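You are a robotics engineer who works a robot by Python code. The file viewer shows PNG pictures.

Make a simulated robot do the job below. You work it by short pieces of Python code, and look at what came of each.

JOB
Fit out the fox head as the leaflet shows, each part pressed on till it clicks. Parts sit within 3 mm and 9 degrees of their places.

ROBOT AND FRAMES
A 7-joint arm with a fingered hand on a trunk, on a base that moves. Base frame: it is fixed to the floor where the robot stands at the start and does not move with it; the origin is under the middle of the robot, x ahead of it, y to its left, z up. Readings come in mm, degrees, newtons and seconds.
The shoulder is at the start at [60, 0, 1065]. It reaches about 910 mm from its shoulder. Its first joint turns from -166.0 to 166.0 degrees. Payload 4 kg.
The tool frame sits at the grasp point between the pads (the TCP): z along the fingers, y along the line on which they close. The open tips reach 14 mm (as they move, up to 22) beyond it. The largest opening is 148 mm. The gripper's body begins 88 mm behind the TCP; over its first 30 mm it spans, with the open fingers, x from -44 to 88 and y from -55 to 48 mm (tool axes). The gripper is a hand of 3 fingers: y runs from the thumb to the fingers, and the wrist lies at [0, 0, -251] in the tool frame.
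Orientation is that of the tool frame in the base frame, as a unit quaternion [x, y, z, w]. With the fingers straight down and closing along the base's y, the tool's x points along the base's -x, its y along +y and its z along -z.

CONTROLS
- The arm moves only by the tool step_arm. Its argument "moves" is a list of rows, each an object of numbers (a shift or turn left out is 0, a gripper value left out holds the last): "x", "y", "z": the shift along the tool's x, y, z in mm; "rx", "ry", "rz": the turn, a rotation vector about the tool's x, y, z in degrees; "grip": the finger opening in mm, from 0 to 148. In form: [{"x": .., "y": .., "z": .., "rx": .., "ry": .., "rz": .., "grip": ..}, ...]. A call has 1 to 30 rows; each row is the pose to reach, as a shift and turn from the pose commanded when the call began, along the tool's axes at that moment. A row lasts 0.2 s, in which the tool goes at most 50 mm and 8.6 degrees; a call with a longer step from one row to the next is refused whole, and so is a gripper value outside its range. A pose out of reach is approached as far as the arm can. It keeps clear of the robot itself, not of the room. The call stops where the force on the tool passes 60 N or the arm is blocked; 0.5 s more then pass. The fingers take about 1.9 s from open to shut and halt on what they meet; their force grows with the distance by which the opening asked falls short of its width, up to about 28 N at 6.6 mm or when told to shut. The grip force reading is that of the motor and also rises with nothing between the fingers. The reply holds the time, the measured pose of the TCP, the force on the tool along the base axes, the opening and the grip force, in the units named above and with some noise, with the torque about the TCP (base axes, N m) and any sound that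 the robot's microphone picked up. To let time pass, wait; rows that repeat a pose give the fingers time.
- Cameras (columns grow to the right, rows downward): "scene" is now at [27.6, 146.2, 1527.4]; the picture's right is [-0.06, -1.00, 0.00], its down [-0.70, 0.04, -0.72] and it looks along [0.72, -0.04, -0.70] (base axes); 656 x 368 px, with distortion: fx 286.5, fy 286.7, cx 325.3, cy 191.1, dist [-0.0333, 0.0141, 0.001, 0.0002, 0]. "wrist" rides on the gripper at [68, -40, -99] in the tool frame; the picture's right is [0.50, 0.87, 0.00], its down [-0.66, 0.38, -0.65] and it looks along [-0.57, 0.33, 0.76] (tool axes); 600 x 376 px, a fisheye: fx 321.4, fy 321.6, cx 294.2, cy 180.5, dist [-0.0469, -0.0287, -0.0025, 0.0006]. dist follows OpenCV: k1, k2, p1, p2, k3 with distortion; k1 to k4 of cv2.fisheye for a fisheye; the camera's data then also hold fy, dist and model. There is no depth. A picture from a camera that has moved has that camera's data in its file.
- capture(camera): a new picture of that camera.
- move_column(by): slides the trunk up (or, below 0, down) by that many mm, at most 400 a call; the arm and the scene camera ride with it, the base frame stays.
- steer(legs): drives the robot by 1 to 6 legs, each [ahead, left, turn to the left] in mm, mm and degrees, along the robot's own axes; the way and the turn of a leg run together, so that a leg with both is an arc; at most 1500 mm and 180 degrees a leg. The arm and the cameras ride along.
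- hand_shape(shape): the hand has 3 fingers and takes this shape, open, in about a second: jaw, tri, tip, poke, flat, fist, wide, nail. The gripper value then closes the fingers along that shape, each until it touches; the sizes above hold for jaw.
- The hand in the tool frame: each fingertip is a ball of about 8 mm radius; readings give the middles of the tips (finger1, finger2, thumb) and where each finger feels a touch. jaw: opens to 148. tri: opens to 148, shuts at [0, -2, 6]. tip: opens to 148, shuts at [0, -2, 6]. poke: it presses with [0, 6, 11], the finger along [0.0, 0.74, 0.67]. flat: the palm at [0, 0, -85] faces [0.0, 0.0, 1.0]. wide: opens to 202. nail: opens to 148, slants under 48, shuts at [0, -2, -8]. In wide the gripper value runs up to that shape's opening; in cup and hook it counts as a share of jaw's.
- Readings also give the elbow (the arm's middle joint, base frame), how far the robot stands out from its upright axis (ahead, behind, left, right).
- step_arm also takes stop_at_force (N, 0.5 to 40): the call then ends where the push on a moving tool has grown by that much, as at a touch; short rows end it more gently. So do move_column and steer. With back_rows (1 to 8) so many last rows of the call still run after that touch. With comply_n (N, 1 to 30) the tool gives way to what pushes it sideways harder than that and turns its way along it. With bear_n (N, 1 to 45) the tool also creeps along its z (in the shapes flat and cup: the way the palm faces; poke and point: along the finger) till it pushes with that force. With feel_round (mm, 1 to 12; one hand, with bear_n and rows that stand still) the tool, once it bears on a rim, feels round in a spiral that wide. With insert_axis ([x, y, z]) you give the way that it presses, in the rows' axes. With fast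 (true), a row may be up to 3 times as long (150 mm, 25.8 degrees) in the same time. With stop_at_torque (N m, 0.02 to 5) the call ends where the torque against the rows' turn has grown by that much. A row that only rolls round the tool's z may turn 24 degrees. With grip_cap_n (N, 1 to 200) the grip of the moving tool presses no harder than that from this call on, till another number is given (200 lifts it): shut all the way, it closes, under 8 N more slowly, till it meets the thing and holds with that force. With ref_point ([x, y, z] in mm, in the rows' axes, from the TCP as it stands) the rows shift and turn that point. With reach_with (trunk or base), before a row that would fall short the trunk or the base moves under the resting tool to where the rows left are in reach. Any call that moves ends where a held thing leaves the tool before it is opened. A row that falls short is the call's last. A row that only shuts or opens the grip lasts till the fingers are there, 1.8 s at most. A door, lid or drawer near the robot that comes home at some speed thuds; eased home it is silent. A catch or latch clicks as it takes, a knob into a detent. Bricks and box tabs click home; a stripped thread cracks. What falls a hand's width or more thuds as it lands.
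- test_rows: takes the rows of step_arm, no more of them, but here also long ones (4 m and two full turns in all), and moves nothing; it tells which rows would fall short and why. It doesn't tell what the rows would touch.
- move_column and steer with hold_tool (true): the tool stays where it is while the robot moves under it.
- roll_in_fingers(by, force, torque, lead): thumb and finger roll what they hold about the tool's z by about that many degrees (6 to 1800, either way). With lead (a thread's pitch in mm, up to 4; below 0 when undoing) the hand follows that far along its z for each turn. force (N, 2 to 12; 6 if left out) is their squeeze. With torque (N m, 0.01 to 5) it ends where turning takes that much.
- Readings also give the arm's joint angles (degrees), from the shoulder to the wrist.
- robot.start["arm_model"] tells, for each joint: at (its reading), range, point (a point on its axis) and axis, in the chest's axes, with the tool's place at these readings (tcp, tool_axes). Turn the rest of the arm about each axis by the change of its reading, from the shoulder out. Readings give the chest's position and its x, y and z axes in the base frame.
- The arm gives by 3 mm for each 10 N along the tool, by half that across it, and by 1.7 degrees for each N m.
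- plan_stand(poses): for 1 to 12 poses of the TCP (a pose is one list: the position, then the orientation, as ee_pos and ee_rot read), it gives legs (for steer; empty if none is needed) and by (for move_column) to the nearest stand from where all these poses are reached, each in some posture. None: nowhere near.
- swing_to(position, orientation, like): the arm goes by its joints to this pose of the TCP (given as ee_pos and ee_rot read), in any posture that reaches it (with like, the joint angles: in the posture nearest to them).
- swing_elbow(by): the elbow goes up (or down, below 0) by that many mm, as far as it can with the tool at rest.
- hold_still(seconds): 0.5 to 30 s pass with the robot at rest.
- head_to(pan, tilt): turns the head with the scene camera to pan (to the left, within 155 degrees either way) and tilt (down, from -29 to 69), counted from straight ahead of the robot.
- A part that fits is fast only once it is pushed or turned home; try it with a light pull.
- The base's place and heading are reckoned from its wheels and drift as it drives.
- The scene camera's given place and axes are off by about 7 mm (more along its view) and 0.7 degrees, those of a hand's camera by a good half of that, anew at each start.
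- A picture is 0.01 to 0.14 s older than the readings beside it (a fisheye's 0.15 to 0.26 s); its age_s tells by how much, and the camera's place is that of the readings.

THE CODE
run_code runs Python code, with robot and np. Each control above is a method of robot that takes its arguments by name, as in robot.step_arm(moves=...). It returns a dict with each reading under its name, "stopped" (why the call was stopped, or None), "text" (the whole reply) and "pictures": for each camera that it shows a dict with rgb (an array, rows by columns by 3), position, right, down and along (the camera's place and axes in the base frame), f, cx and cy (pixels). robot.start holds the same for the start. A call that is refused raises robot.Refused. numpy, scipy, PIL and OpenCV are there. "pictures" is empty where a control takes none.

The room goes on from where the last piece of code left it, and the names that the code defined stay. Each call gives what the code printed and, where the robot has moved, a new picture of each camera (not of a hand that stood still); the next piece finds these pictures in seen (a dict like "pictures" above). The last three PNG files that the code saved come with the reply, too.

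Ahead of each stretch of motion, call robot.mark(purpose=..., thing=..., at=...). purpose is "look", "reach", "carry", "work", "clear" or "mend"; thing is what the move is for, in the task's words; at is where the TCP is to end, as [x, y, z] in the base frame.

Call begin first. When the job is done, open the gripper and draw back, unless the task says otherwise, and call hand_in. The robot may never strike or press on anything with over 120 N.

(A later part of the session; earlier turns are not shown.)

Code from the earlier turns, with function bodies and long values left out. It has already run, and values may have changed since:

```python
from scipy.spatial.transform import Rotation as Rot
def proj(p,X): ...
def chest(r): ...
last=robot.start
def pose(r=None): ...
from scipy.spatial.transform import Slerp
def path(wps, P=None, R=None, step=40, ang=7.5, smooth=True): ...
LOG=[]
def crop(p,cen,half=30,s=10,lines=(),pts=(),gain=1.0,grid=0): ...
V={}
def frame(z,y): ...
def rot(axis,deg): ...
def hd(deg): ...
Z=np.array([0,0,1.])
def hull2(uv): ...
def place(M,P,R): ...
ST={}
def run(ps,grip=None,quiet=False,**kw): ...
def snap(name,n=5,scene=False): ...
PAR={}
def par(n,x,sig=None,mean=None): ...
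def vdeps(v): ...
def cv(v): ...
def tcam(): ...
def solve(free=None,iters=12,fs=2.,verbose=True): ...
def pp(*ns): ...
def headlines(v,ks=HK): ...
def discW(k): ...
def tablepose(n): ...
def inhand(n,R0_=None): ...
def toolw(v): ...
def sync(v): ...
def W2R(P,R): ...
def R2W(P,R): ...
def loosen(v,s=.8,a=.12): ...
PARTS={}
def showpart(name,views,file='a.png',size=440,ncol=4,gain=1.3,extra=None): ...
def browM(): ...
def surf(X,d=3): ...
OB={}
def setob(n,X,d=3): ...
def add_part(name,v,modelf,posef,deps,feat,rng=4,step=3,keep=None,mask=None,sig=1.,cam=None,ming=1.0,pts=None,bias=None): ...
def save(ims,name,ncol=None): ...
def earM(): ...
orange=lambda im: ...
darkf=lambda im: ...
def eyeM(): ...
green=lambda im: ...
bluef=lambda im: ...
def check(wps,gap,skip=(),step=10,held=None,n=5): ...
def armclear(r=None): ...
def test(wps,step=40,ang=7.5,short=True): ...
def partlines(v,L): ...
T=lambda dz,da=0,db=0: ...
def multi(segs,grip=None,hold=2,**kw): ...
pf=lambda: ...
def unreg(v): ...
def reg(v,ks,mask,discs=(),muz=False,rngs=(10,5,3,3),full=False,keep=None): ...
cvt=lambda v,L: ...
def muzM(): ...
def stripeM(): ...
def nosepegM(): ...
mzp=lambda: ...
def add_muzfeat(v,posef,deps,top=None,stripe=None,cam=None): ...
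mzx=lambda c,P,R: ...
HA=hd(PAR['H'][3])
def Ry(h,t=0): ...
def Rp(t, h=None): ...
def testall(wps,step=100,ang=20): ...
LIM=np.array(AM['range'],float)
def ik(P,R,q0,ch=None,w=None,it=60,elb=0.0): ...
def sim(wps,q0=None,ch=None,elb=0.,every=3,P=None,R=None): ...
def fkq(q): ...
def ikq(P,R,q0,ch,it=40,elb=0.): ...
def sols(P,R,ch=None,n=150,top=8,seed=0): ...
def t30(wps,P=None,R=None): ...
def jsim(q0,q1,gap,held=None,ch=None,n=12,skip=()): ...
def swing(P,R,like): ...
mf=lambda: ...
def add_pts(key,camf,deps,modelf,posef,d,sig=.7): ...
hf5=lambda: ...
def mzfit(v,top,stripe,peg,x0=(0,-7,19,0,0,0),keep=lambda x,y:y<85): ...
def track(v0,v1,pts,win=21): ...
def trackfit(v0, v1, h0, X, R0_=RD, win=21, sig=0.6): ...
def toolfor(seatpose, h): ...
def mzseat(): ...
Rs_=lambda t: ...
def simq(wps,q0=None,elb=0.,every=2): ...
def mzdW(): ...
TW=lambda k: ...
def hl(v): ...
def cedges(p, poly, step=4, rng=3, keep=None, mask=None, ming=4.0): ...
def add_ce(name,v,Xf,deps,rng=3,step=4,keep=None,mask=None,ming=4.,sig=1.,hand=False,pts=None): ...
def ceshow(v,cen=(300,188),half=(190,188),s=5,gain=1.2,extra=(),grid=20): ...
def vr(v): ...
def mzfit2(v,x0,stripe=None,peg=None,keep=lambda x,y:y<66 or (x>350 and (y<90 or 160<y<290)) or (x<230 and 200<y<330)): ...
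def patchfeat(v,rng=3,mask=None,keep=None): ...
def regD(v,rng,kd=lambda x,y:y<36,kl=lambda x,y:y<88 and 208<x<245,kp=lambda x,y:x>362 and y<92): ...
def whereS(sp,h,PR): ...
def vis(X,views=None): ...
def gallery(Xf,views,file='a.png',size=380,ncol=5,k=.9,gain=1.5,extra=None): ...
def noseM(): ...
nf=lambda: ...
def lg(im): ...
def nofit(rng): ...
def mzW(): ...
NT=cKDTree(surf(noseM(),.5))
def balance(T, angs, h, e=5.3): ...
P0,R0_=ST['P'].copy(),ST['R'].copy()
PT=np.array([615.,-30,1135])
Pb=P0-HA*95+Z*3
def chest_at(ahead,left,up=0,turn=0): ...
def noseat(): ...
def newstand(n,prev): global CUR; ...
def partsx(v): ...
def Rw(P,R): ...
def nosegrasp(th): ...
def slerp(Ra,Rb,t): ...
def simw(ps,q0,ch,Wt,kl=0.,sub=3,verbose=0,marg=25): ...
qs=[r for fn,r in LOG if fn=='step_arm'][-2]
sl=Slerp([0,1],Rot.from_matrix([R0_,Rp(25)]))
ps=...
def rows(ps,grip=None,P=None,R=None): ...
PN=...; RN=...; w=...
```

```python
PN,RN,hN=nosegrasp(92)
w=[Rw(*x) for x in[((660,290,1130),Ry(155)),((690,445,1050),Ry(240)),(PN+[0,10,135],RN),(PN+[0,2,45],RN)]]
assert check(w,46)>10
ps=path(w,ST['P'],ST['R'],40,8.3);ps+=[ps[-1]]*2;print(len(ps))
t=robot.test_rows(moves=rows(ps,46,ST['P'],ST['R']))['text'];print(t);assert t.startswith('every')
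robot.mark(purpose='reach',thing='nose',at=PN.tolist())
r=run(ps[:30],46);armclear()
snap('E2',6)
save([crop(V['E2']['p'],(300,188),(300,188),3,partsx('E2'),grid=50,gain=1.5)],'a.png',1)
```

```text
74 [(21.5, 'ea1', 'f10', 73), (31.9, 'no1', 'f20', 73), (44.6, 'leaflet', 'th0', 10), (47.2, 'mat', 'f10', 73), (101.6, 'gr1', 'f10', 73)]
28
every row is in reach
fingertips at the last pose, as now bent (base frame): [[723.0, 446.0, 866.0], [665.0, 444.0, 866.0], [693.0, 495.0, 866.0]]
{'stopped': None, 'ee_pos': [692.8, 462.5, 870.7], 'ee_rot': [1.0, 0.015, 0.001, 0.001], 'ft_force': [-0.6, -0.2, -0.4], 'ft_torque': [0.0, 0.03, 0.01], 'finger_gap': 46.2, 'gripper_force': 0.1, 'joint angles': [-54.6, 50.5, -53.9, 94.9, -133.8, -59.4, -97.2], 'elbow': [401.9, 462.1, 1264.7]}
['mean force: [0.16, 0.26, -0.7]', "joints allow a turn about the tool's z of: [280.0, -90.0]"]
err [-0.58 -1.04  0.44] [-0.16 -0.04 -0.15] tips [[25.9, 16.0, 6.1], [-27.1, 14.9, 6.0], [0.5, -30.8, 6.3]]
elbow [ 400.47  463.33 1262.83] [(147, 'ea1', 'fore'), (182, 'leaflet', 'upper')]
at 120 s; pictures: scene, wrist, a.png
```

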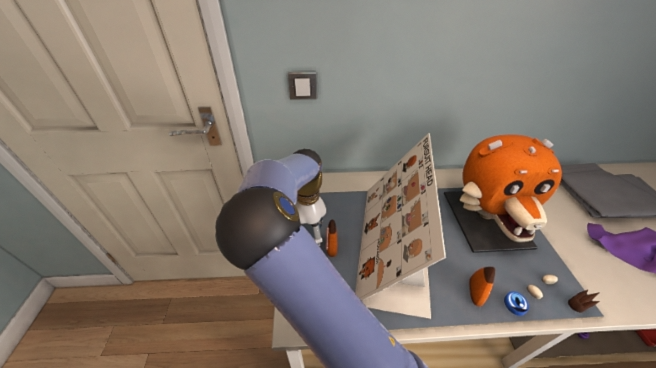

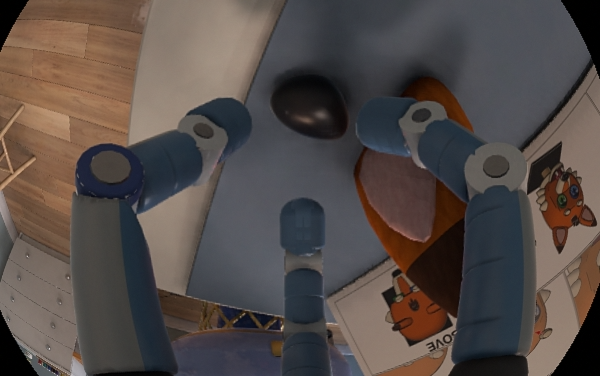

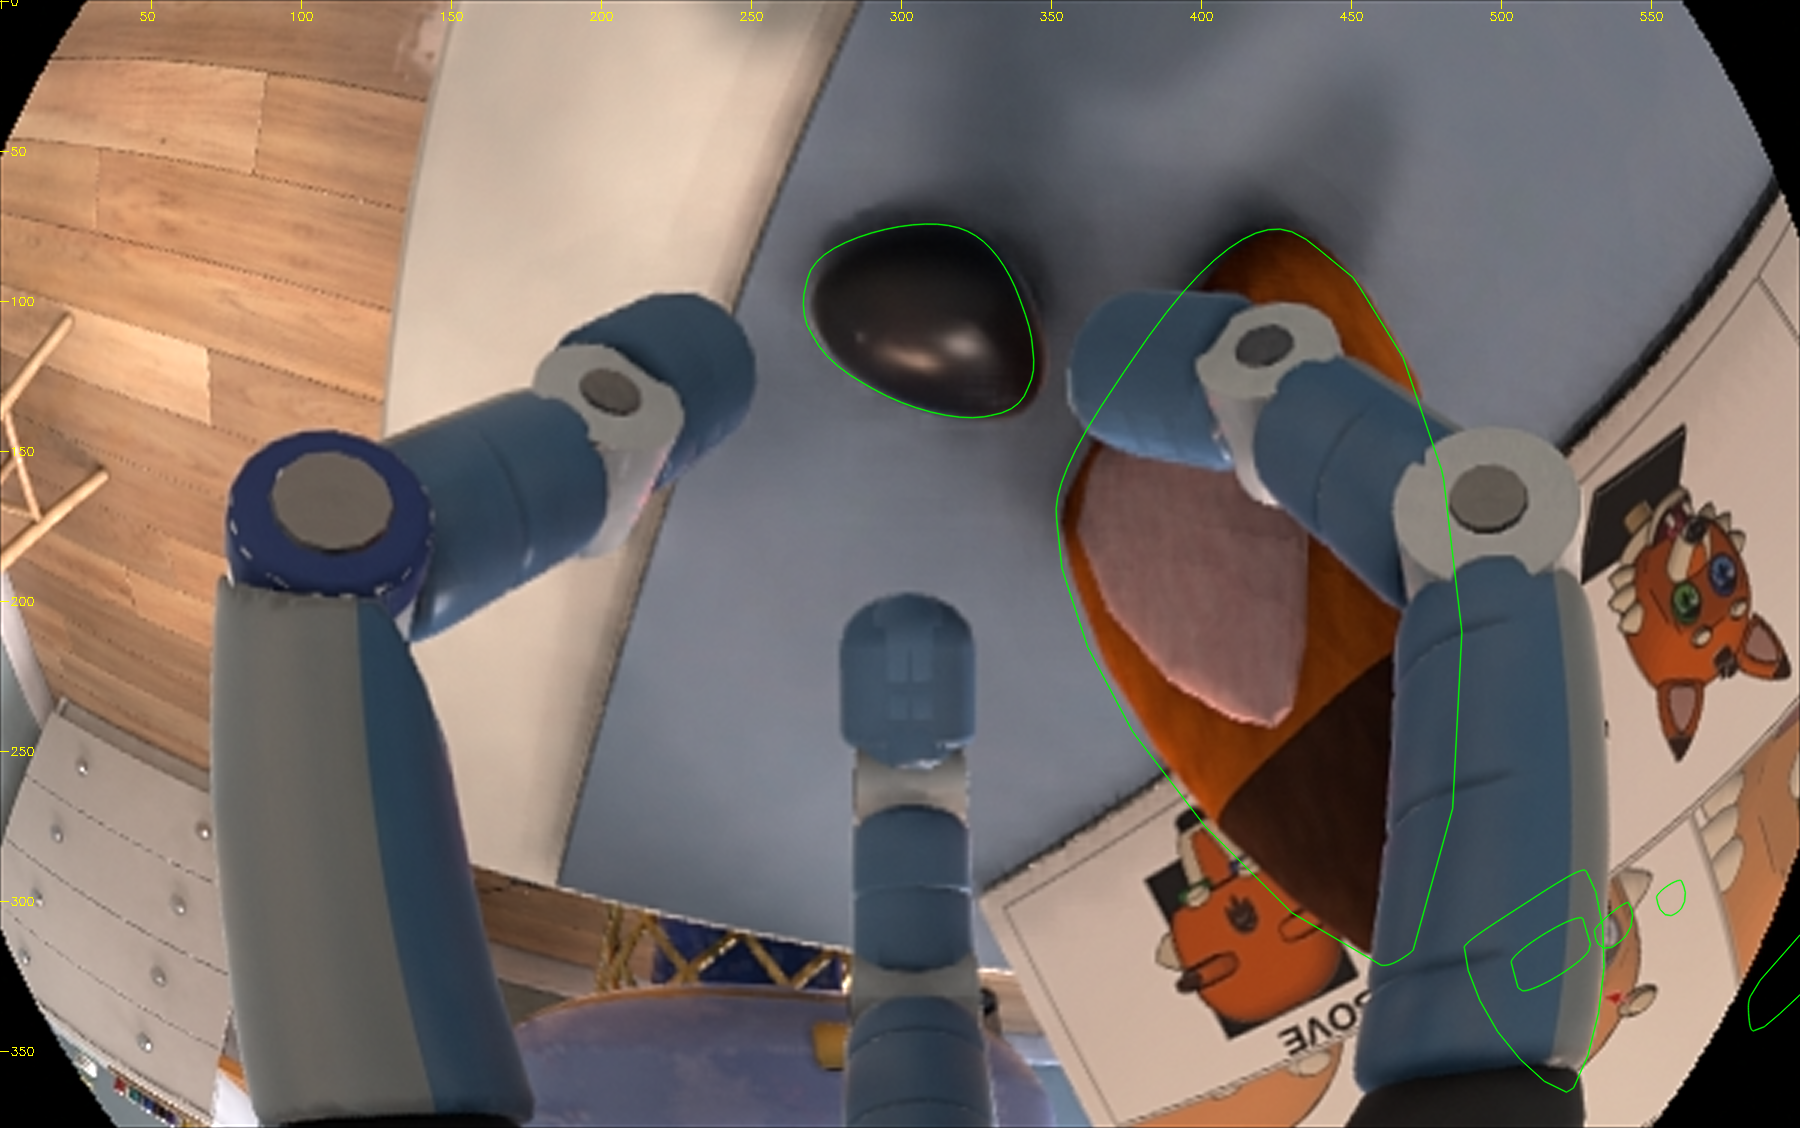

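```python
loosen('E2',1.2,.2)
for rng in(6,4,3):
    add_part('no1','E2',noseM,nf,['no1','noS','noK'],lg,rng=rng,step=4,ming=2.5,bias=-.3)
    add_ce('ea1','E2',lambda:place(earM(),*tablepose('ea1')),['ea1','eaM'],rng,6,lambda x,y:(x<410 and 150<y<265) or (y<97 and x<450),sig=1.5,ming=2.5)
    solve(['vE2'],verbose=False)
solve(['vE2','no1','noS','noK','ea1','eaM','vC2','vC3','d2'])
pp('vE2','no1','noS','noK','ea1','d2');vr('E2')
showpart('no1',['E2'],size=700,ncol=1,gain=3)
a=crop(V['E2']['p'],(420,318),(50,50),9,gain=1.7)[::-1,::-1];b=crop(V['E2']['p'],(558,197),(42,62),7.26,gain=1.7)[::-1,::-1]
save([np.hstack([a,b[:900]]).copy()],'b.png',1)
```

```text
cost 202.2 iters 4 N 57
vE2 [-1.18 -0.24  0.17  0.06 -0.09  0.08] +- [0.62 0.67 0.72 0.18 0.18 0.17]
no1 [692.2  457.34  95.93] +- [0.13 0.12 0.6 ]
noS [20.37 14.85  0.33  1.97 23.02  1.42] +- [0.2  0.19 0.02 0.04 0.62 0.93]
noK [0.98 0.99 1.   0.98 0.92 0.78 0.57 0.3 ] +- [0.01 0.01 0.   0.01 0.01 0.02 0.04 0.07]
ea1 [701.31 401.38   7.27] +- [0.23 0.25 0.58]
d2 [-1.01 -1.17  0.13] +- [0.46 0.76 0.07]
{'p_no1_E2': 0.7, 'ce_ea1_E2': 0.4}
at 120 s; pictures: a.png, b.png
```

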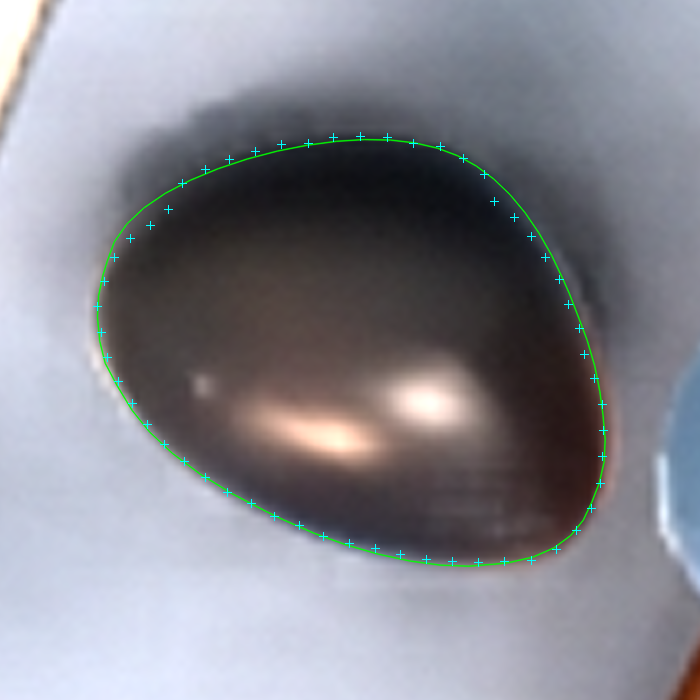

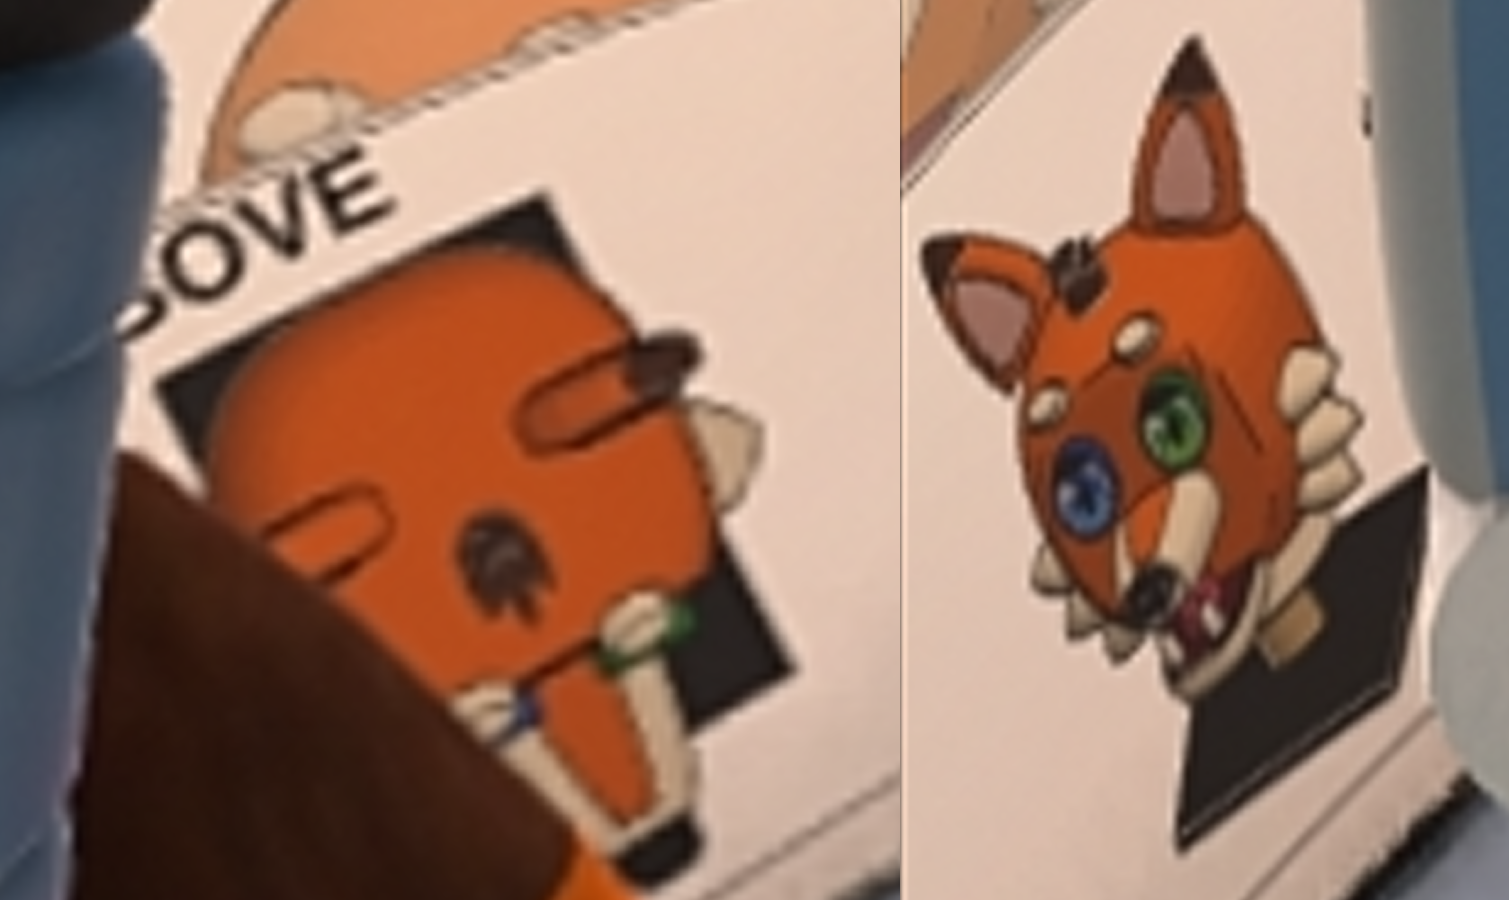

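```python
sync('E2')
setob('ea1',place(earM(),*tablepose('ea1')),3)
PN,RN,hN=nosegrasp(92);PN=PN+[0,0,.3]
w=[Rw(PN+Z*8,RN)];w2=[Rw(PN,RN)]
assert check(w+w2,44,step=4)>1
r=multi([(w,18),(w2,4)],grip=44,hold=2)
snap('E3',6)
loosen('E3',1.2,.2)
for rng in(6,4,3):
    add_part('no1','E3',noseM,nf,['no1','noS','noK'],lg,rng=rng,step=4,ming=2.5,bias=-.3)
    solve(['vE3'],verbose=False)
P3,R3=toolw('E3');print('in hand',R3.T@(nf()[0]-P3),'wanted',hN[0],P3,PN);pp('vE3')
showpart('no1',['E3'],size=800,ncol=1,gain=3)
```

```text
12 [(2.5, 'mat', 'f10', 11), (4.3, 'no1', 'f20', 11), (9.8, 'ea1', 'body', 11), (84.5, 'gr1', 'f11', 11), (113.7, 'leaflet', 'f21', 11)]
{'stopped': None, 'ee_pos': [695.4, 461.0, 827.2], 'ee_rot': [1.0, 0.018, -0.001, 0.0], 'ft_force': [0.6, 0.4, -1.0], 'ft_torque': [-0.01, -0.01, 0.04], 'finger_gap': 44.5, 'gripper_force': 0.1, 'joint angles': [-52.4, 54.8, -50.8, 95.2, -129.7, -55.5, -100.3], 'elbow': [411.7, 470.7, 1244.5]}
['mean force: [0.21, -0.06, 0.19]', "joints allow a turn about the tool's z of: [280.0, -90.0]"]
err [ 1.46 -0.26  0.89] [ 0.15 -0.01  0.16] tips [[27.4, 14.6, 5.7], [-26.2, 15.1, 6.0], [0.0, -29.7, 6.1]]
in hand [-1.02  4.43 18.24] wanted [ 0.39  3.63 17.2 ] [693.03 461.75 826.25] [691.68 460.95 825.5 ]
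vE3 [-0.39 -0.39 -0.88  0.09 -0.05  0.06] +- [0.43 0.42 0.35 0.19 0.19 0.19]
at 122 s; pictures: scene, wrist, a.png
```

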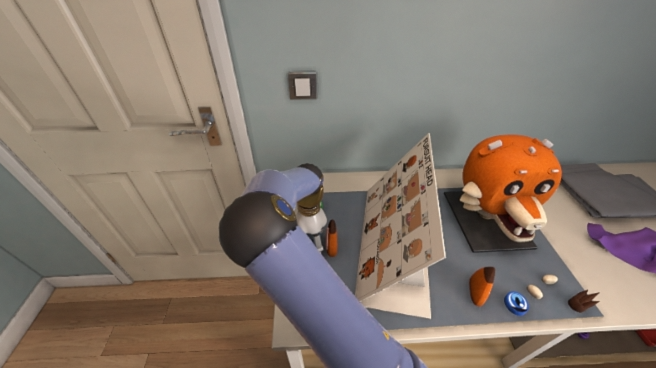

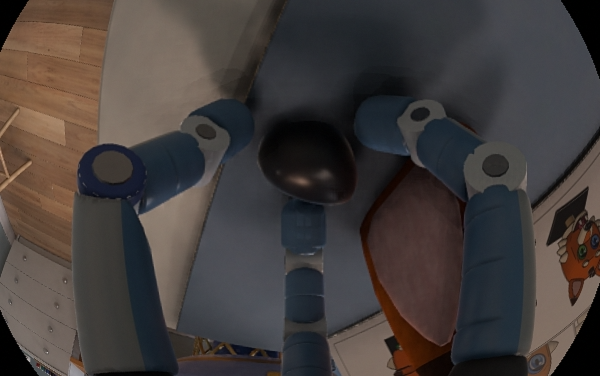

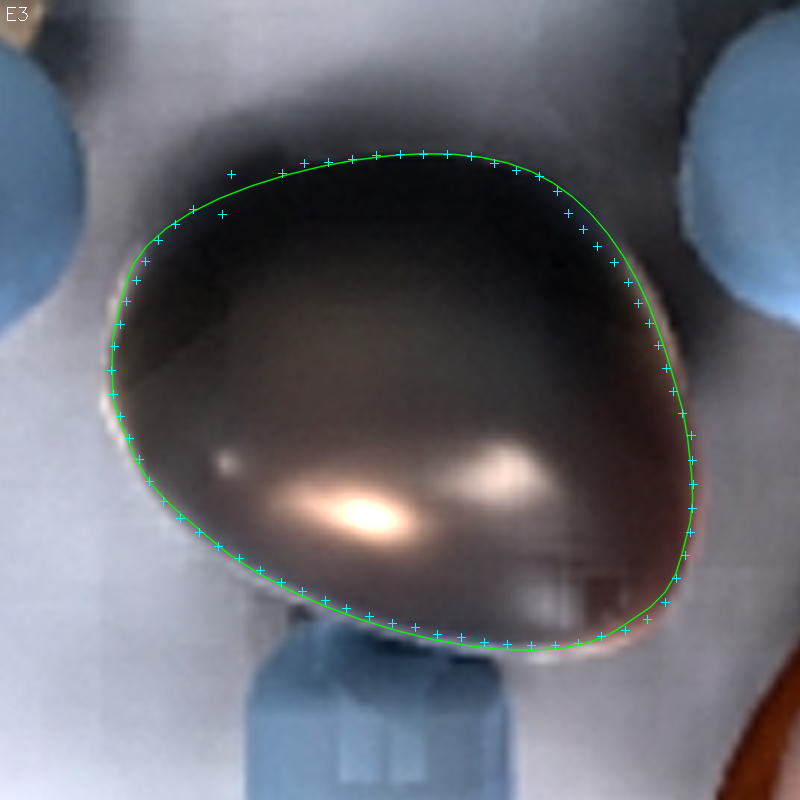

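```python
sync('E3')
P2,R2=Rw(PN-[0,0,.2],RN)
r=run([(P2,R2),(P2,R2),(P2,R2),(P2,R2)],[40,37,15,15],grip_cap_n=8)
print(r['touch'])
snap('E4',6)
def R0of(h): return h[1].copy()
RN0=hN[1].copy()
def nosehand(v,x0,keep=None,rngs=(6,4,3),sig=(2,2,1,3,3,6),feat=None,bias=-.3):
    n='h'+v;par(n,x0,sig);hf=lambda:inhand(n,RN0)
    for rng in rngs:
        add_part('noh',v,noseM,hf,[n,'noS','noK'],feat or lg,rng=rng,step=3,ming=2.5,bias=bias,cam=tcam,keep=keep);solve([n],verbose=False)
    pp(n);vr(v);return hf
hf=nosehand('E4',[*hN[0],0,0,0],keep=lambda x,y:not(x<283 and y<162) and not(x>325 and y<158))
showpart('noh',['E4'],size=800,ncol=1,gain=3)
```

```text
{'stopped': None, 'ee_pos': [693.9, 458.8, 826.8], 'ee_rot': [1.0, 0.018, -0.001, 0.0], 'ft_force': [-0.8, 0.2, -0.7], 'ft_torque': [0.04, -0.04, -0.03], 'finger_gap': 32.7, 'gripper_force': 7.3, 'joint angles': [-52.4, 54.7, -50.8, 95.5, -129.6, -55.3, -100.4], 'elbow': [411.7, 470.7, 1244.5]}
['mean force: [0.01, 0.03, 0.49]', 'touch: [[13.4, 8.3, 5.6], [-13.6, 10.1, 5.8], [-3.4, -16.5, 5.7]]', "joints allow a turn about the tool's z of: [280.0, -90.0]"]
err [ 0.75 -1.74  1.07] [ 0.21 -0.    0.15] tips [[18.5, 9.8, 4.5], [-19.0, 11.1, 5.1], [0.0, -22.7, 4.9]]
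[[13.4, 8.3, 5.6], [-13.6, 10.1, 5.8], [-3.4, -16.5, 5.7]]
hE4 [ 0.68  2.71 17.11 -1.23 -0.15 -3.37] +- [0.47 0.32 0.43 1.96 2.42 1.19]
{'p_noh_E4': 0.9}
at 123 s; pictures: scene, wrist, a.png
```

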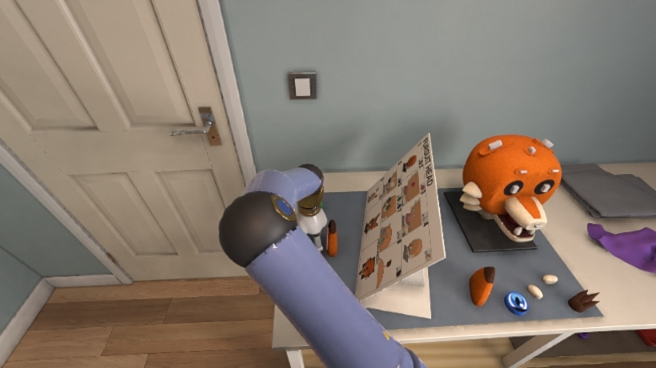

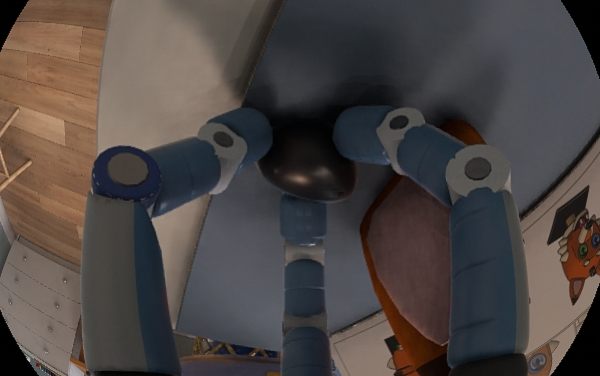

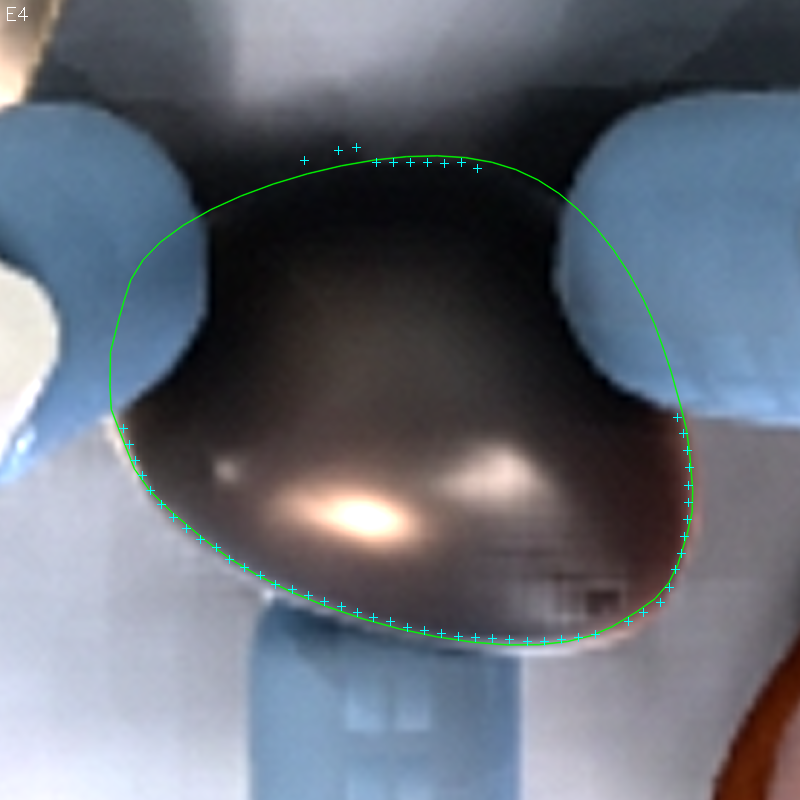

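```python
del OB['no1']
hN=hf();held=place(surf(noseM(),3),*hN)
P0,R0_=R2W(ST['P'],ST['R'])
def noseat(c=0.6):
    P,R=mzW();return P+R@[0,PAR['mzP'][0]-c,PAR['mzM'][17]],R
PNI,RNI=toolfor(noseat(),hN)
Rd=frame(-Z,(Rp(0)@Rp(90).T@RNI)[:,1])
yaw=(np.degrees(Rot.from_matrix(Rd@R0_.T).as_rotvec()[2]))%360-360;print(yaw)
Rt=lambda a,t:Rp(t)@Rp(0).T@rot(Z,yaw*a)@R0_
wa=[Rw(P0+[0,2,25],R0_)];wb=[Rw(P0+[0,12,130],R0_),Rw((680,440,1060),Rt(.12,0))]
wc=[Rw(*x) for x in[((655,340,1130),Rt(.32,0)),((615,170,1145),Rt(.62,12)),((605,-30,1080),Rt(.9,55)),(PNI-HA*62+Z*35,Rt(1,84)),(PNI-HA*30+Z*3,RNI)]]
print(check(wa+wb+wc,33,held=held,n=7))
t30(wa+wb+wc+[Rw(PNI,RNI)])
ps=path(wa,ST['P'],ST['R'],12,8,False);ps+=path(wb+wc,*ps[-1],45,8.3);ps+=[ps[-1]]*2;print(len(ps))
o=simw(ps,last['joint angles'],chest(last),[2,2,1.5,1.5,1,1,1],1)
for i in range(0,len(o),3): print(i,np.round(ps[i][0]),np.round(o[i][0]),np.round(o[i][1]))
```

```text
-180.2544472630533
95 [(12.4, 'ea1', 'body', 0), (12.6, 'mat', 'f20', 0), (19.4, 'Hea1', 'held', 0), (21.5, 'Hpeg_nose', 'held', 94), (26.2, 'tuft', 'cam', 94), (27.3, 'peg_nose', 'f10', 94), (30.0, 'Hmuzzle', 'held', 94)]
12.4
30 every row is in reach
34
0 [694. 461. 834.] [ -53.   54.  -51.   96. -130.  -56. -100.] [ 411.  470. 1246.]
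3 [694. 467. 895.] [ -56.   49.  -56.   93. -135.  -63.  -96.] [ 393.  460. 1272.]
6 [ 686.  452. 1022.] [ -60.   40.  -66.   87. -143.  -77.  -79.] [ 364.  432. 1315.]
9 [ 670.  393. 1093.] [ -64.   34.  -78.   88. -146.  -85.  -60.] [ 344.  408. 1339.]
12 [ 652.  323. 1131.] [ -67.   31.  -91.   91. -148.  -89.  -45.] [ 331.  391. 1353.]
15 [ 634.  246. 1138.] [ -70.   31. -107.  101. -145.  -85.  -35.] [ 318.  385. 1360.]
18 [ 617.  170. 1142.] [ -67.   31. -116.  106. -142.  -82.  -26.] [ 324.  379. 1361.]
21 [ 612.   94. 1120.] [ -61.   22. -122.  117. -131.  -72.  -29.] [ 319.  324. 1384.]
24 [ 608.   18. 1095.] [ -55.    7. -122.  124. -121.  -60.  -32.] [ 289.  236. 1402.]
27 [ 612.  -57. 1058.] [ -55.  -21. -124.  125. -111.  -47.  -42.] [ 220.   95. 1373.]
30 [ 635. -123.  996.] [ -61.  -54. -131.  115. -104.  -48.  -55.] [ 182.  -46. 1246.]
33 [ 660. -126.  968.] [ -64.  -64. -131.  111. -101.  -48.  -64.] [ 188.  -76. 1190.]
at 123 s; pictures: scene, wrist
```

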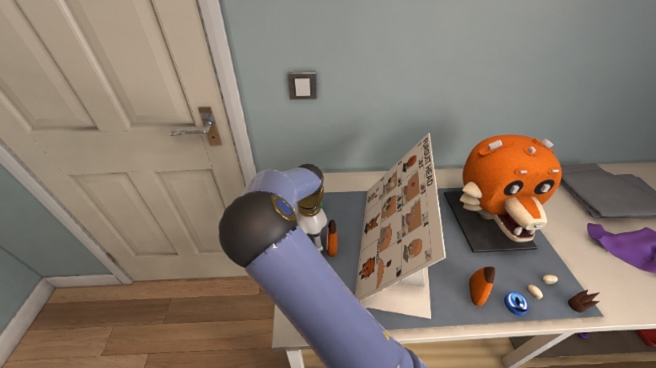

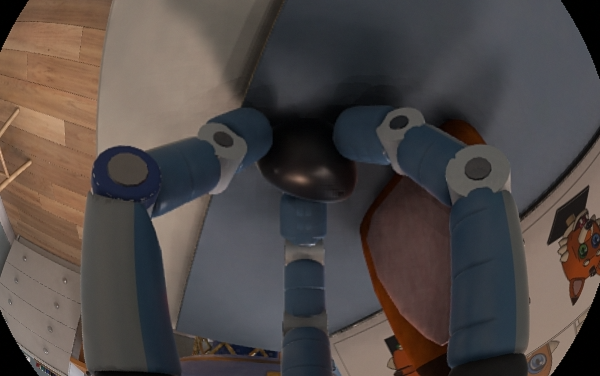

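```python
TX=OB['tuft'].data;print(TX.min(0),TX.max(0))
vt=vis(TX.mean(0));print(vt)
gallery(lambda:TX,[v for d,v in vt[:12]]+['SE1','SD0','S1'],'a.png',gain=2,k=.7)
```

```text
[ 545.08 -267.86  808.  ] [ 604.92 -208.14  868.  ]
[(133, 'B2'), (159, 'B1'), (275, 'A5'), (276, 'A6'), (276, 'A7'), (279, 'A4'), (281, 'A2'), (282, 'A3'), (317, 'C6'), (322, 'C5'), (333, 'A1'), (490, 'D0'), (716, 'W7'), (716, 'W8'), (720, 'W10'), (720, 'W9'), (727, 'W5'), (727, 'W6'), (733, 'W1'), (740, 'W4'), (766, 'E4'), (768, 'E3'), (771, 'W0'), (772, 'W3'), (774, 'E2'), (790, 'C1'), (884, 'W2'), (901, 'S2'), (901, 'S3'), (901, 'SA1'), (901, 'SA2'), (901, 'SA3'), (901, 'SB1'), (901, 'SC1'), (901, 'SD0'), (902, 'SD1'), (902, 'SD8'), (902, 'SE0'), (951, 'S0'), (951, 'S1'), (985, 'SE1')]
at 123 s; pictures: a.png
```

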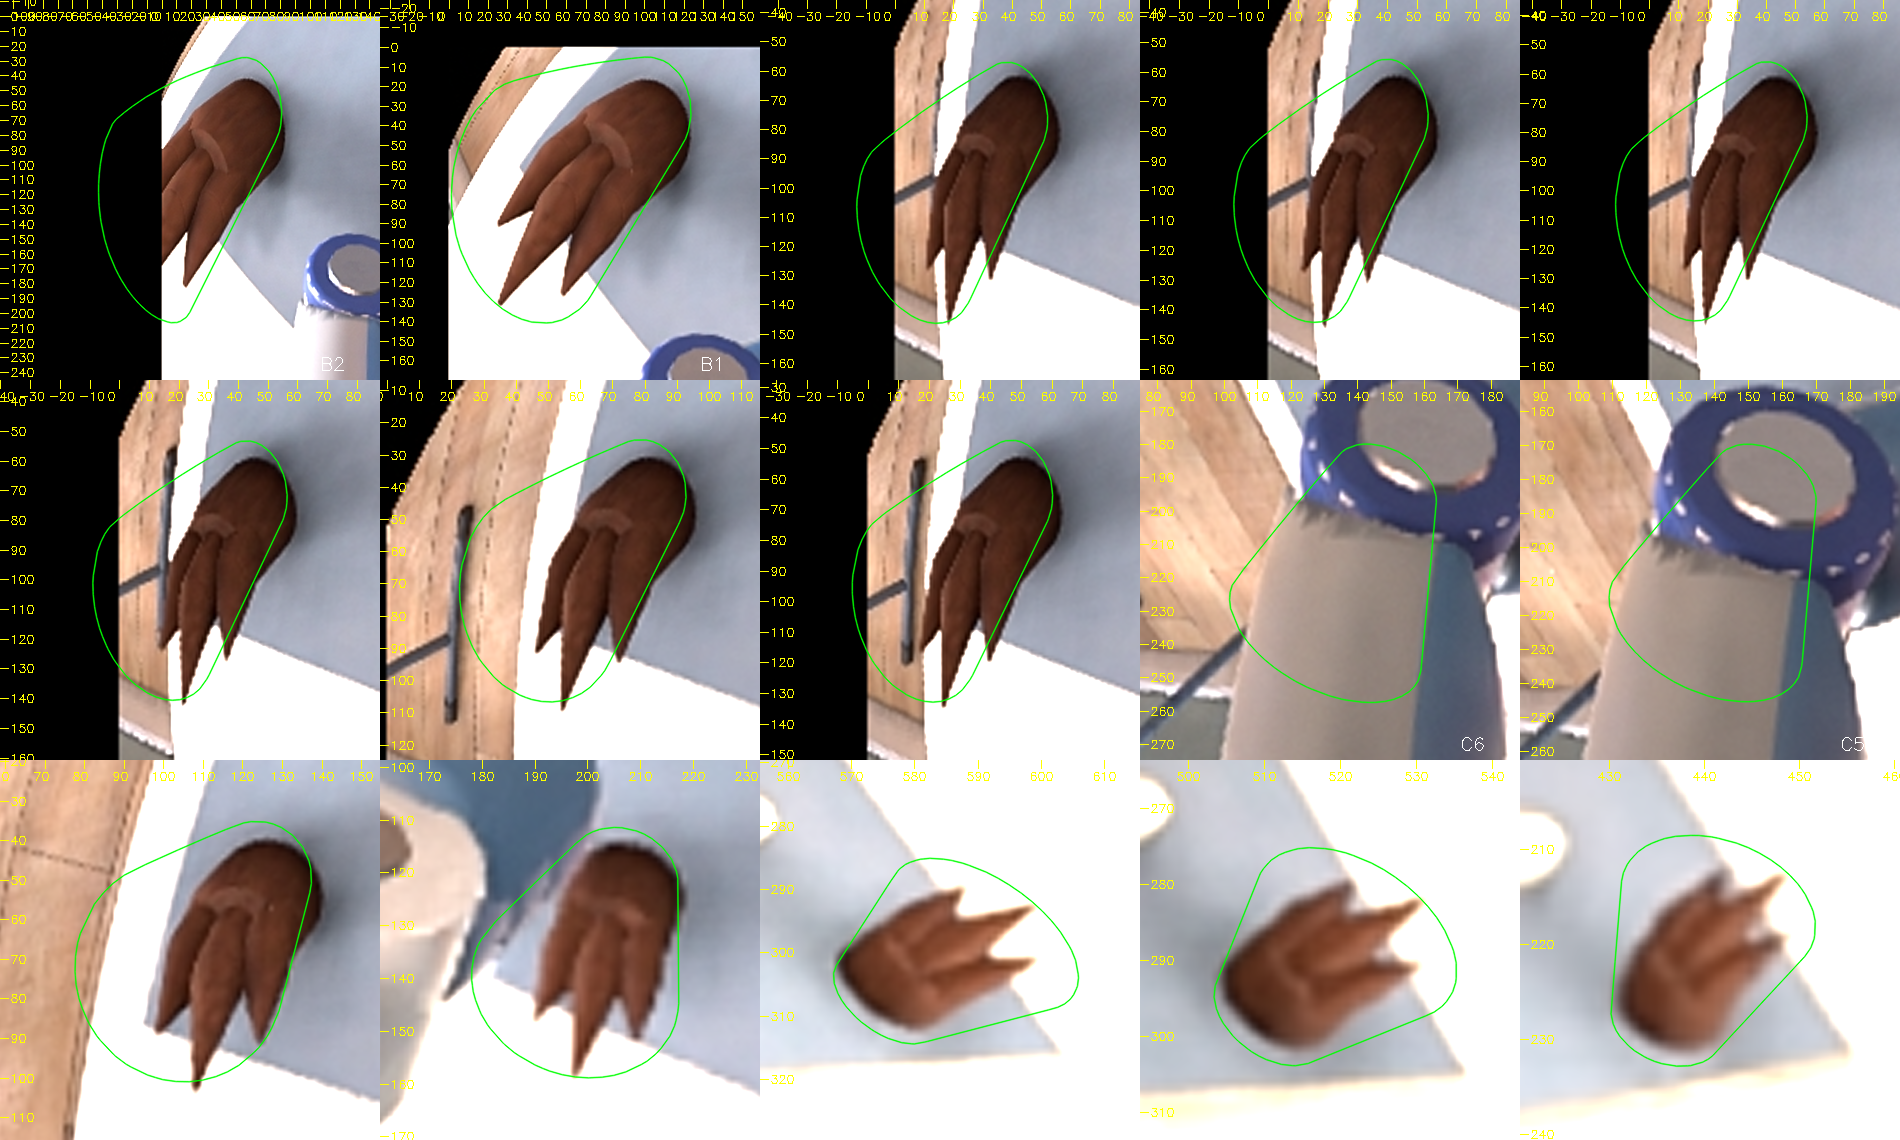

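```python
robot.mark(purpose='carry',thing='nose',at=PNI.tolist())
r=run(ps[:5],quiet=True);print(r['finger_gap'],r.get('touch'),r['stopped'])
assert not r['stopped'] and r['finger_gap']>28
t=robot.test_rows(moves=rows(ps[5:],None,ST['P'],ST['R']))['text'];print(t);assert t.startswith('every')
r=run(ps[5:]);armclear()
snap('E5',6,scene=True)
def mzlines(v): c=cv(v);return [hull2(proj(c,place(muzM(),*mzW())))[0],(proj(c,place(muzM()[-48:],*mzW())),(255,255,0)),(hull2(proj(c,place(nosepegM(),*mzW())))[0],(255,0,255))]+[(hull2(proj(c,TW(k)))[0],(0,255,255)) for k in('thL','thR')]
save([crop(V['E5']['p'],(300,150),(190,150),5,mzlines('E5')+headlines('E5',['eyeL','eyeR'])+[(hull2(proj(tcam(),place(noseM(),*hN)))[0],(255,0,0))],grid=20,gain=1.4)],'a.png',1)
```

```text
33.7 [[12.8, 9.9, 6.0], [-14.2, 9.7, 5.4], [-3.3, -17.3, 6.3]] None
every row is in reach
fingertips at the last pose, as now bent (base frame): [[664.0, -113.0, 951.0], [665.0, -117.0, 989.0], [669.0, -147.0, 966.0]]
{'stopped': None, 'ee_pos': [659.6, -129.4, 966.7], 'ee_rot': [-0.004, 0.71, 0.091, 0.698], 'ft_force': [0.5, -0.2, -0.1], 'ft_torque': [0.01, -0.05, 0.01], 'finger_gap': 32.5, 'gripper_force': 7.8, 'joint angles': [-62.7, -66.4, -128.4, 110.5, -103.8, -45.3, -62.9], 'elbow': [178.1, -75.2, 1182.5]}
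['mean force: [0.2, -0.47, -0.39]', 'touch: [[13.0, 8.9, 5.8], [-13.6, 10.3, 5.8], [-2.1, -16.2, 7.2]]', "joints allow a turn about the tool's z of: [230.0, -120.0]"]
err [-0.22 -2.74 -0.91] [-0.24  0.12 -0.11] tips [[17.7, 11.7, 4.1], [-19.0, 11.1, 5.1], [0.2, -22.4, 4.9]]
elbow [ 178.87  -78.95 1180.36] [(123, 'tuft', 'fore'), (147, 'bl1', 'fore')]
at 131 s; pictures: scene, wrist, a.png
```

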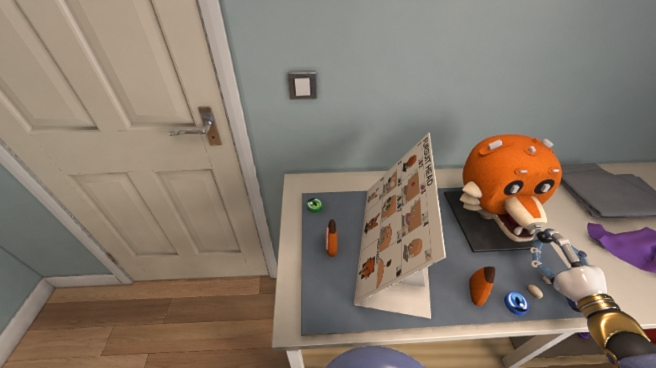

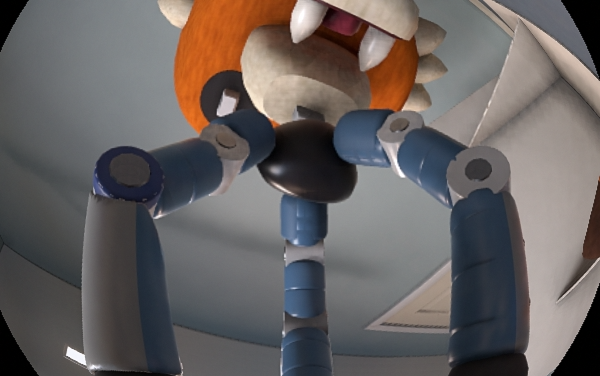

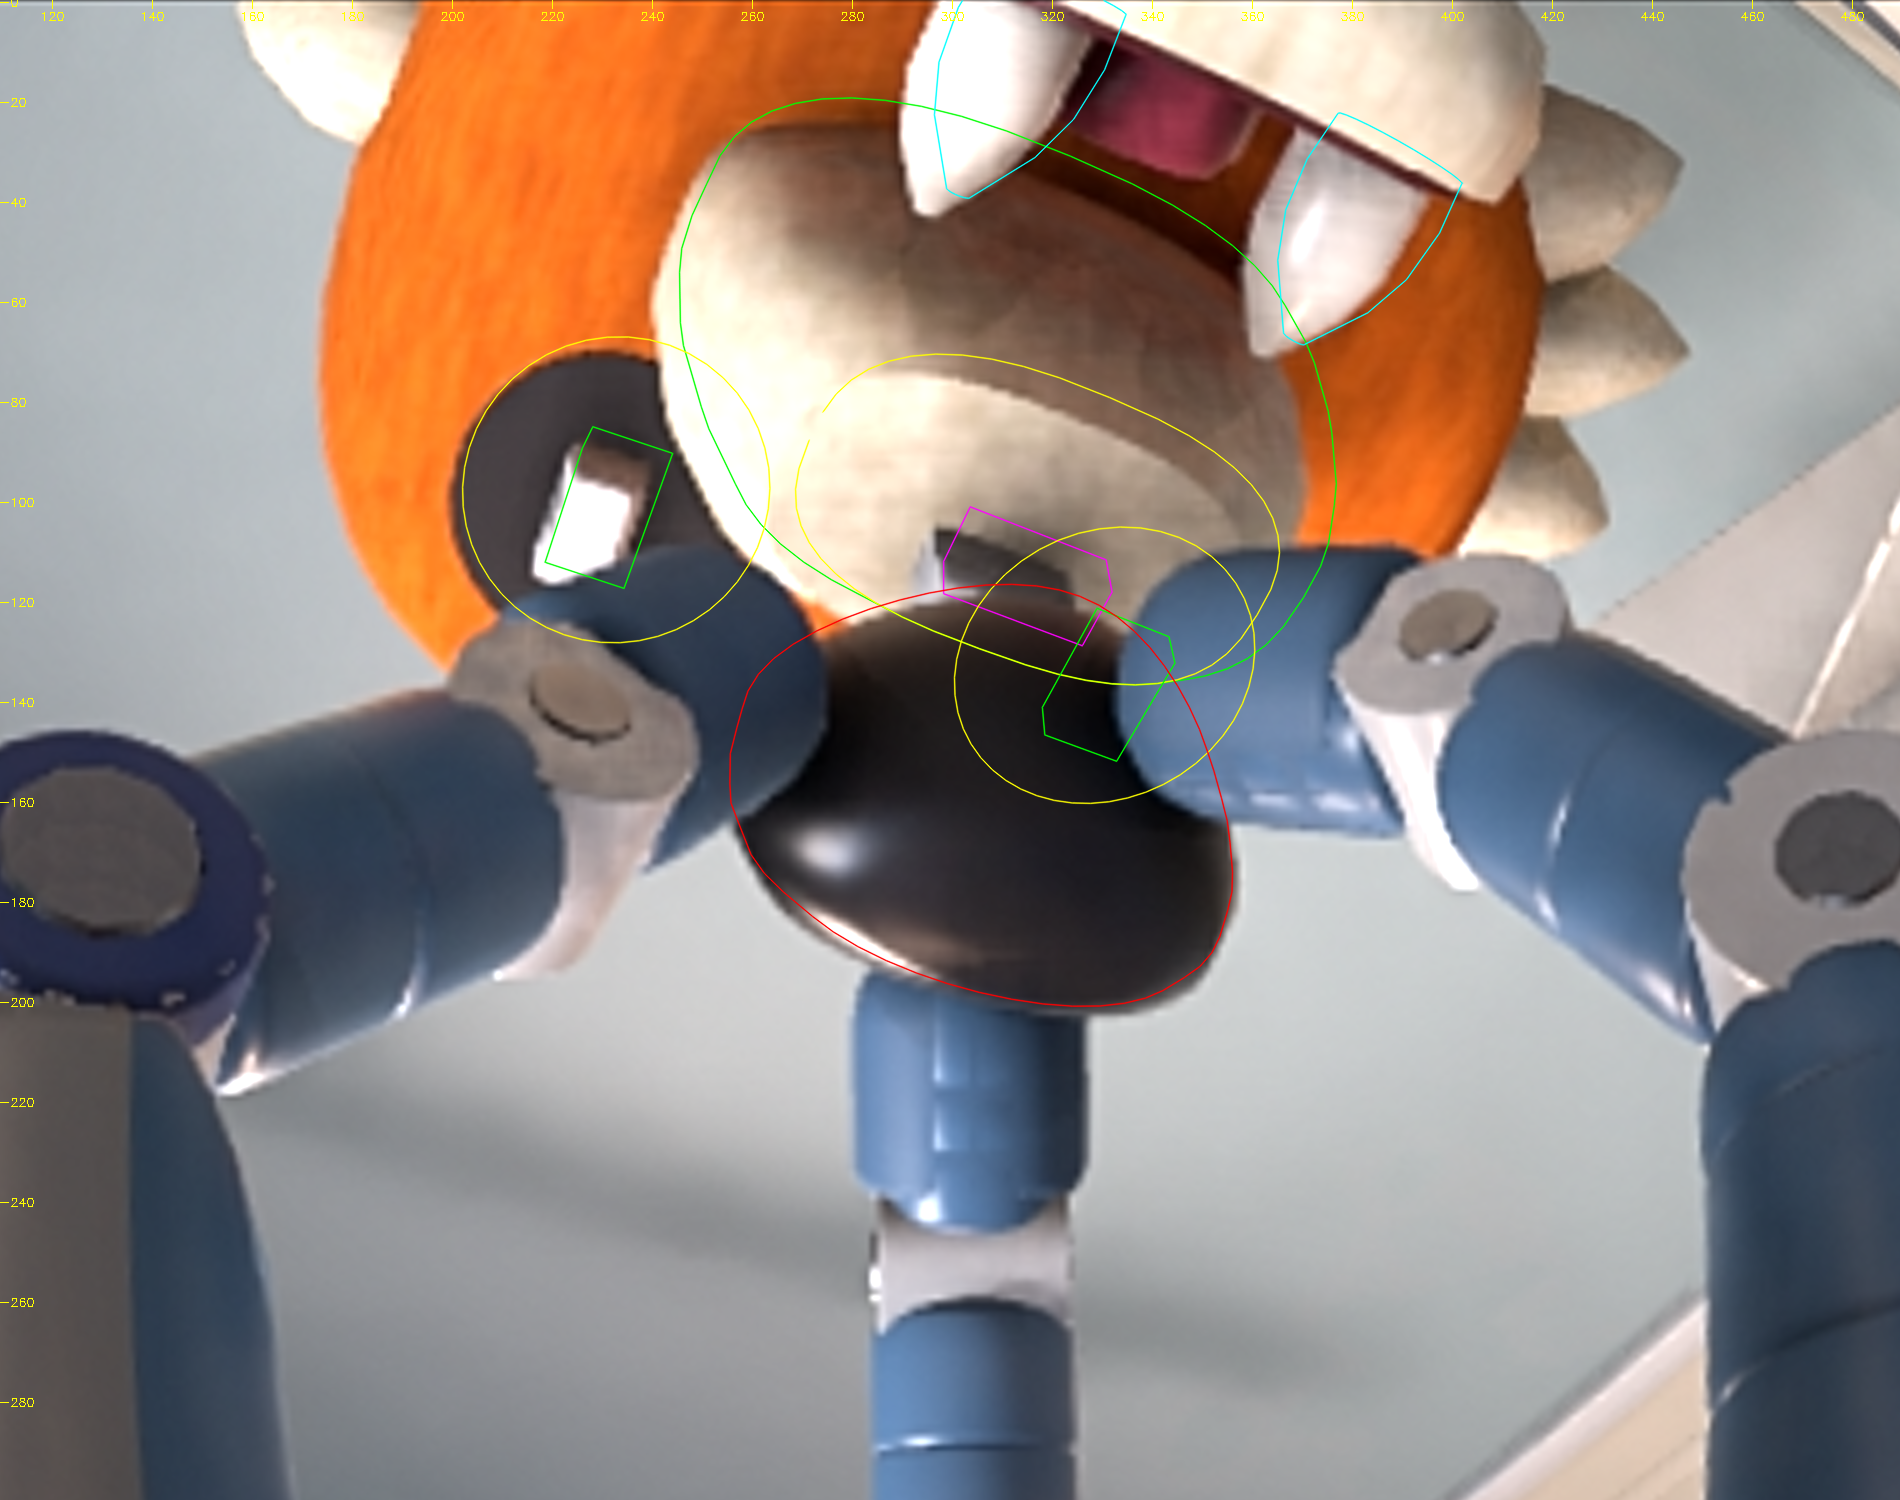

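```python
for v in('C3','C2','E2','E3'):
    e=PARTS['no1',v][3];add_part('no1',v,noseM,nf,['no1','noS','noK'],lg,pts=e,bias=-1.1)
e=PARTS['noh','E4'][3];add_part('noh','E4',noseM,hf,['hE4','noS','noK'],lg,pts=e[e[:,1]>150],bias=-1.1,cam=tcam)
solve(['no1','noS','noK','vC2','vC3','vE2','vE3','hE4']);pp('noS','noK','hE4')
def nosehand2(v,x0,keep=lambda x,y:(y>166) or (y<128 and 281<x<326),sig=(1,1,.6,2,2,3)):
    n='h'+v;par(n,x0,sig);hf=lambda:inhand(n,RN0)
    for rng in(6,3,3):
        add_ce('noh',v,lambda:place(noseM(),*hf()),[n,'noS','noK'],rng,3,keep,hand=True,sig=.8,ming=3);solve([n],verbose=False)
    pp(n);return hf
hf5n=nosehand2('E5',[.6,3.0,17.1,0,0,-2])
loosen('E5',3,.25)
MZD=['H','muz','mzF','mzM']
def regE(v,rng,k1,k2,k3,k4):
    add_ce('muz',v,lambda:place(muzM(),*mzW()),MZD,rng,5,k1)
    add_ce('mztop',v,lambda:place(muzM()[-48:],*mzW()),MZD,min(rng,5),4,k2,ming=2.5)
    add_ce('discR',v,lambda:discW('eyeR'),['H','eye','disc'],rng,4,k3)
    for k in('thL','thR'): add_ce(k,v,(lambda k=k:TW(k)),['H','jaw','toM'],rng,4,k4)
    solve(['v'+v],verbose=False)
add_pts('np_E5',lambda:cv('E5'),vdeps('E5')+MZD+['mzP'],nosepegM,mzW,{1:(296.5,105),2:(323.5,115)},.7)
solve(['vE5'],verbose=False)
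for rng in(5,3,3):
    regE('E5',rng,lambda x,y:(x<288 and y<108) or (322<x<355 and y<60) or (x>360 and 74<y<105),lambda x,y:y<104 and 283<x<356,lambda x,y:x<238 and y<117,lambda x,y:y>(x-320)*.42+7)
pp('vE5');vr('E5');whereS(noseat(),hf5n(),toolw('E5'))
save([ceshow('E5',(300,110),(130,110),7,gain=1.4,extra=[(hull2(proj(cv('E5'),place(nosepegM(),*mzW())))[0],(255,0,255))])],'a.png')
```

```text
cost 223.3 iters 9 N 47
noS [20.61 14.81  0.33  1.98 22.15  2.91] +- [0.18 0.18 0.01 0.03 0.48 1.1 ]
noK [0.98 0.99 1.   0.99 0.94 0.85 0.65 0.35] +- [0.01 0.01 0.   0.01 0.01 0.02 0.03 0.06]
hE4 [ 0.64  2.74 17.46  0.72 -0.29 -2.65] +- [0.7  0.56 0.78 1.91 2.28 1.42]
hE5 [-0.51  4.01 18.83 -2.33  1.55 -4.69] +- [0.3  0.22 0.3  1.41 1.59 0.92]
vE5 [ 3.43 -0.51 -2.46  0.24 -0.02 -0.04] +- [0.41 0.4  0.45 0.14 0.11 0.15]
{'ce_noh_E5': 1.5, 'np_E5': 0.5, 'ce_muz_E5': 1.0, 'ce_mztop_E5': 0.2, 'ce_discR_E5': 0.5, 'ce_thL_E5': 0.4, 'ce_thR_E5': 0.3}
part in seat frame [-0.62 -0.18 30.06] rot [-1.95  1.01  1.52]
at 131 s; pictures: a.png
```

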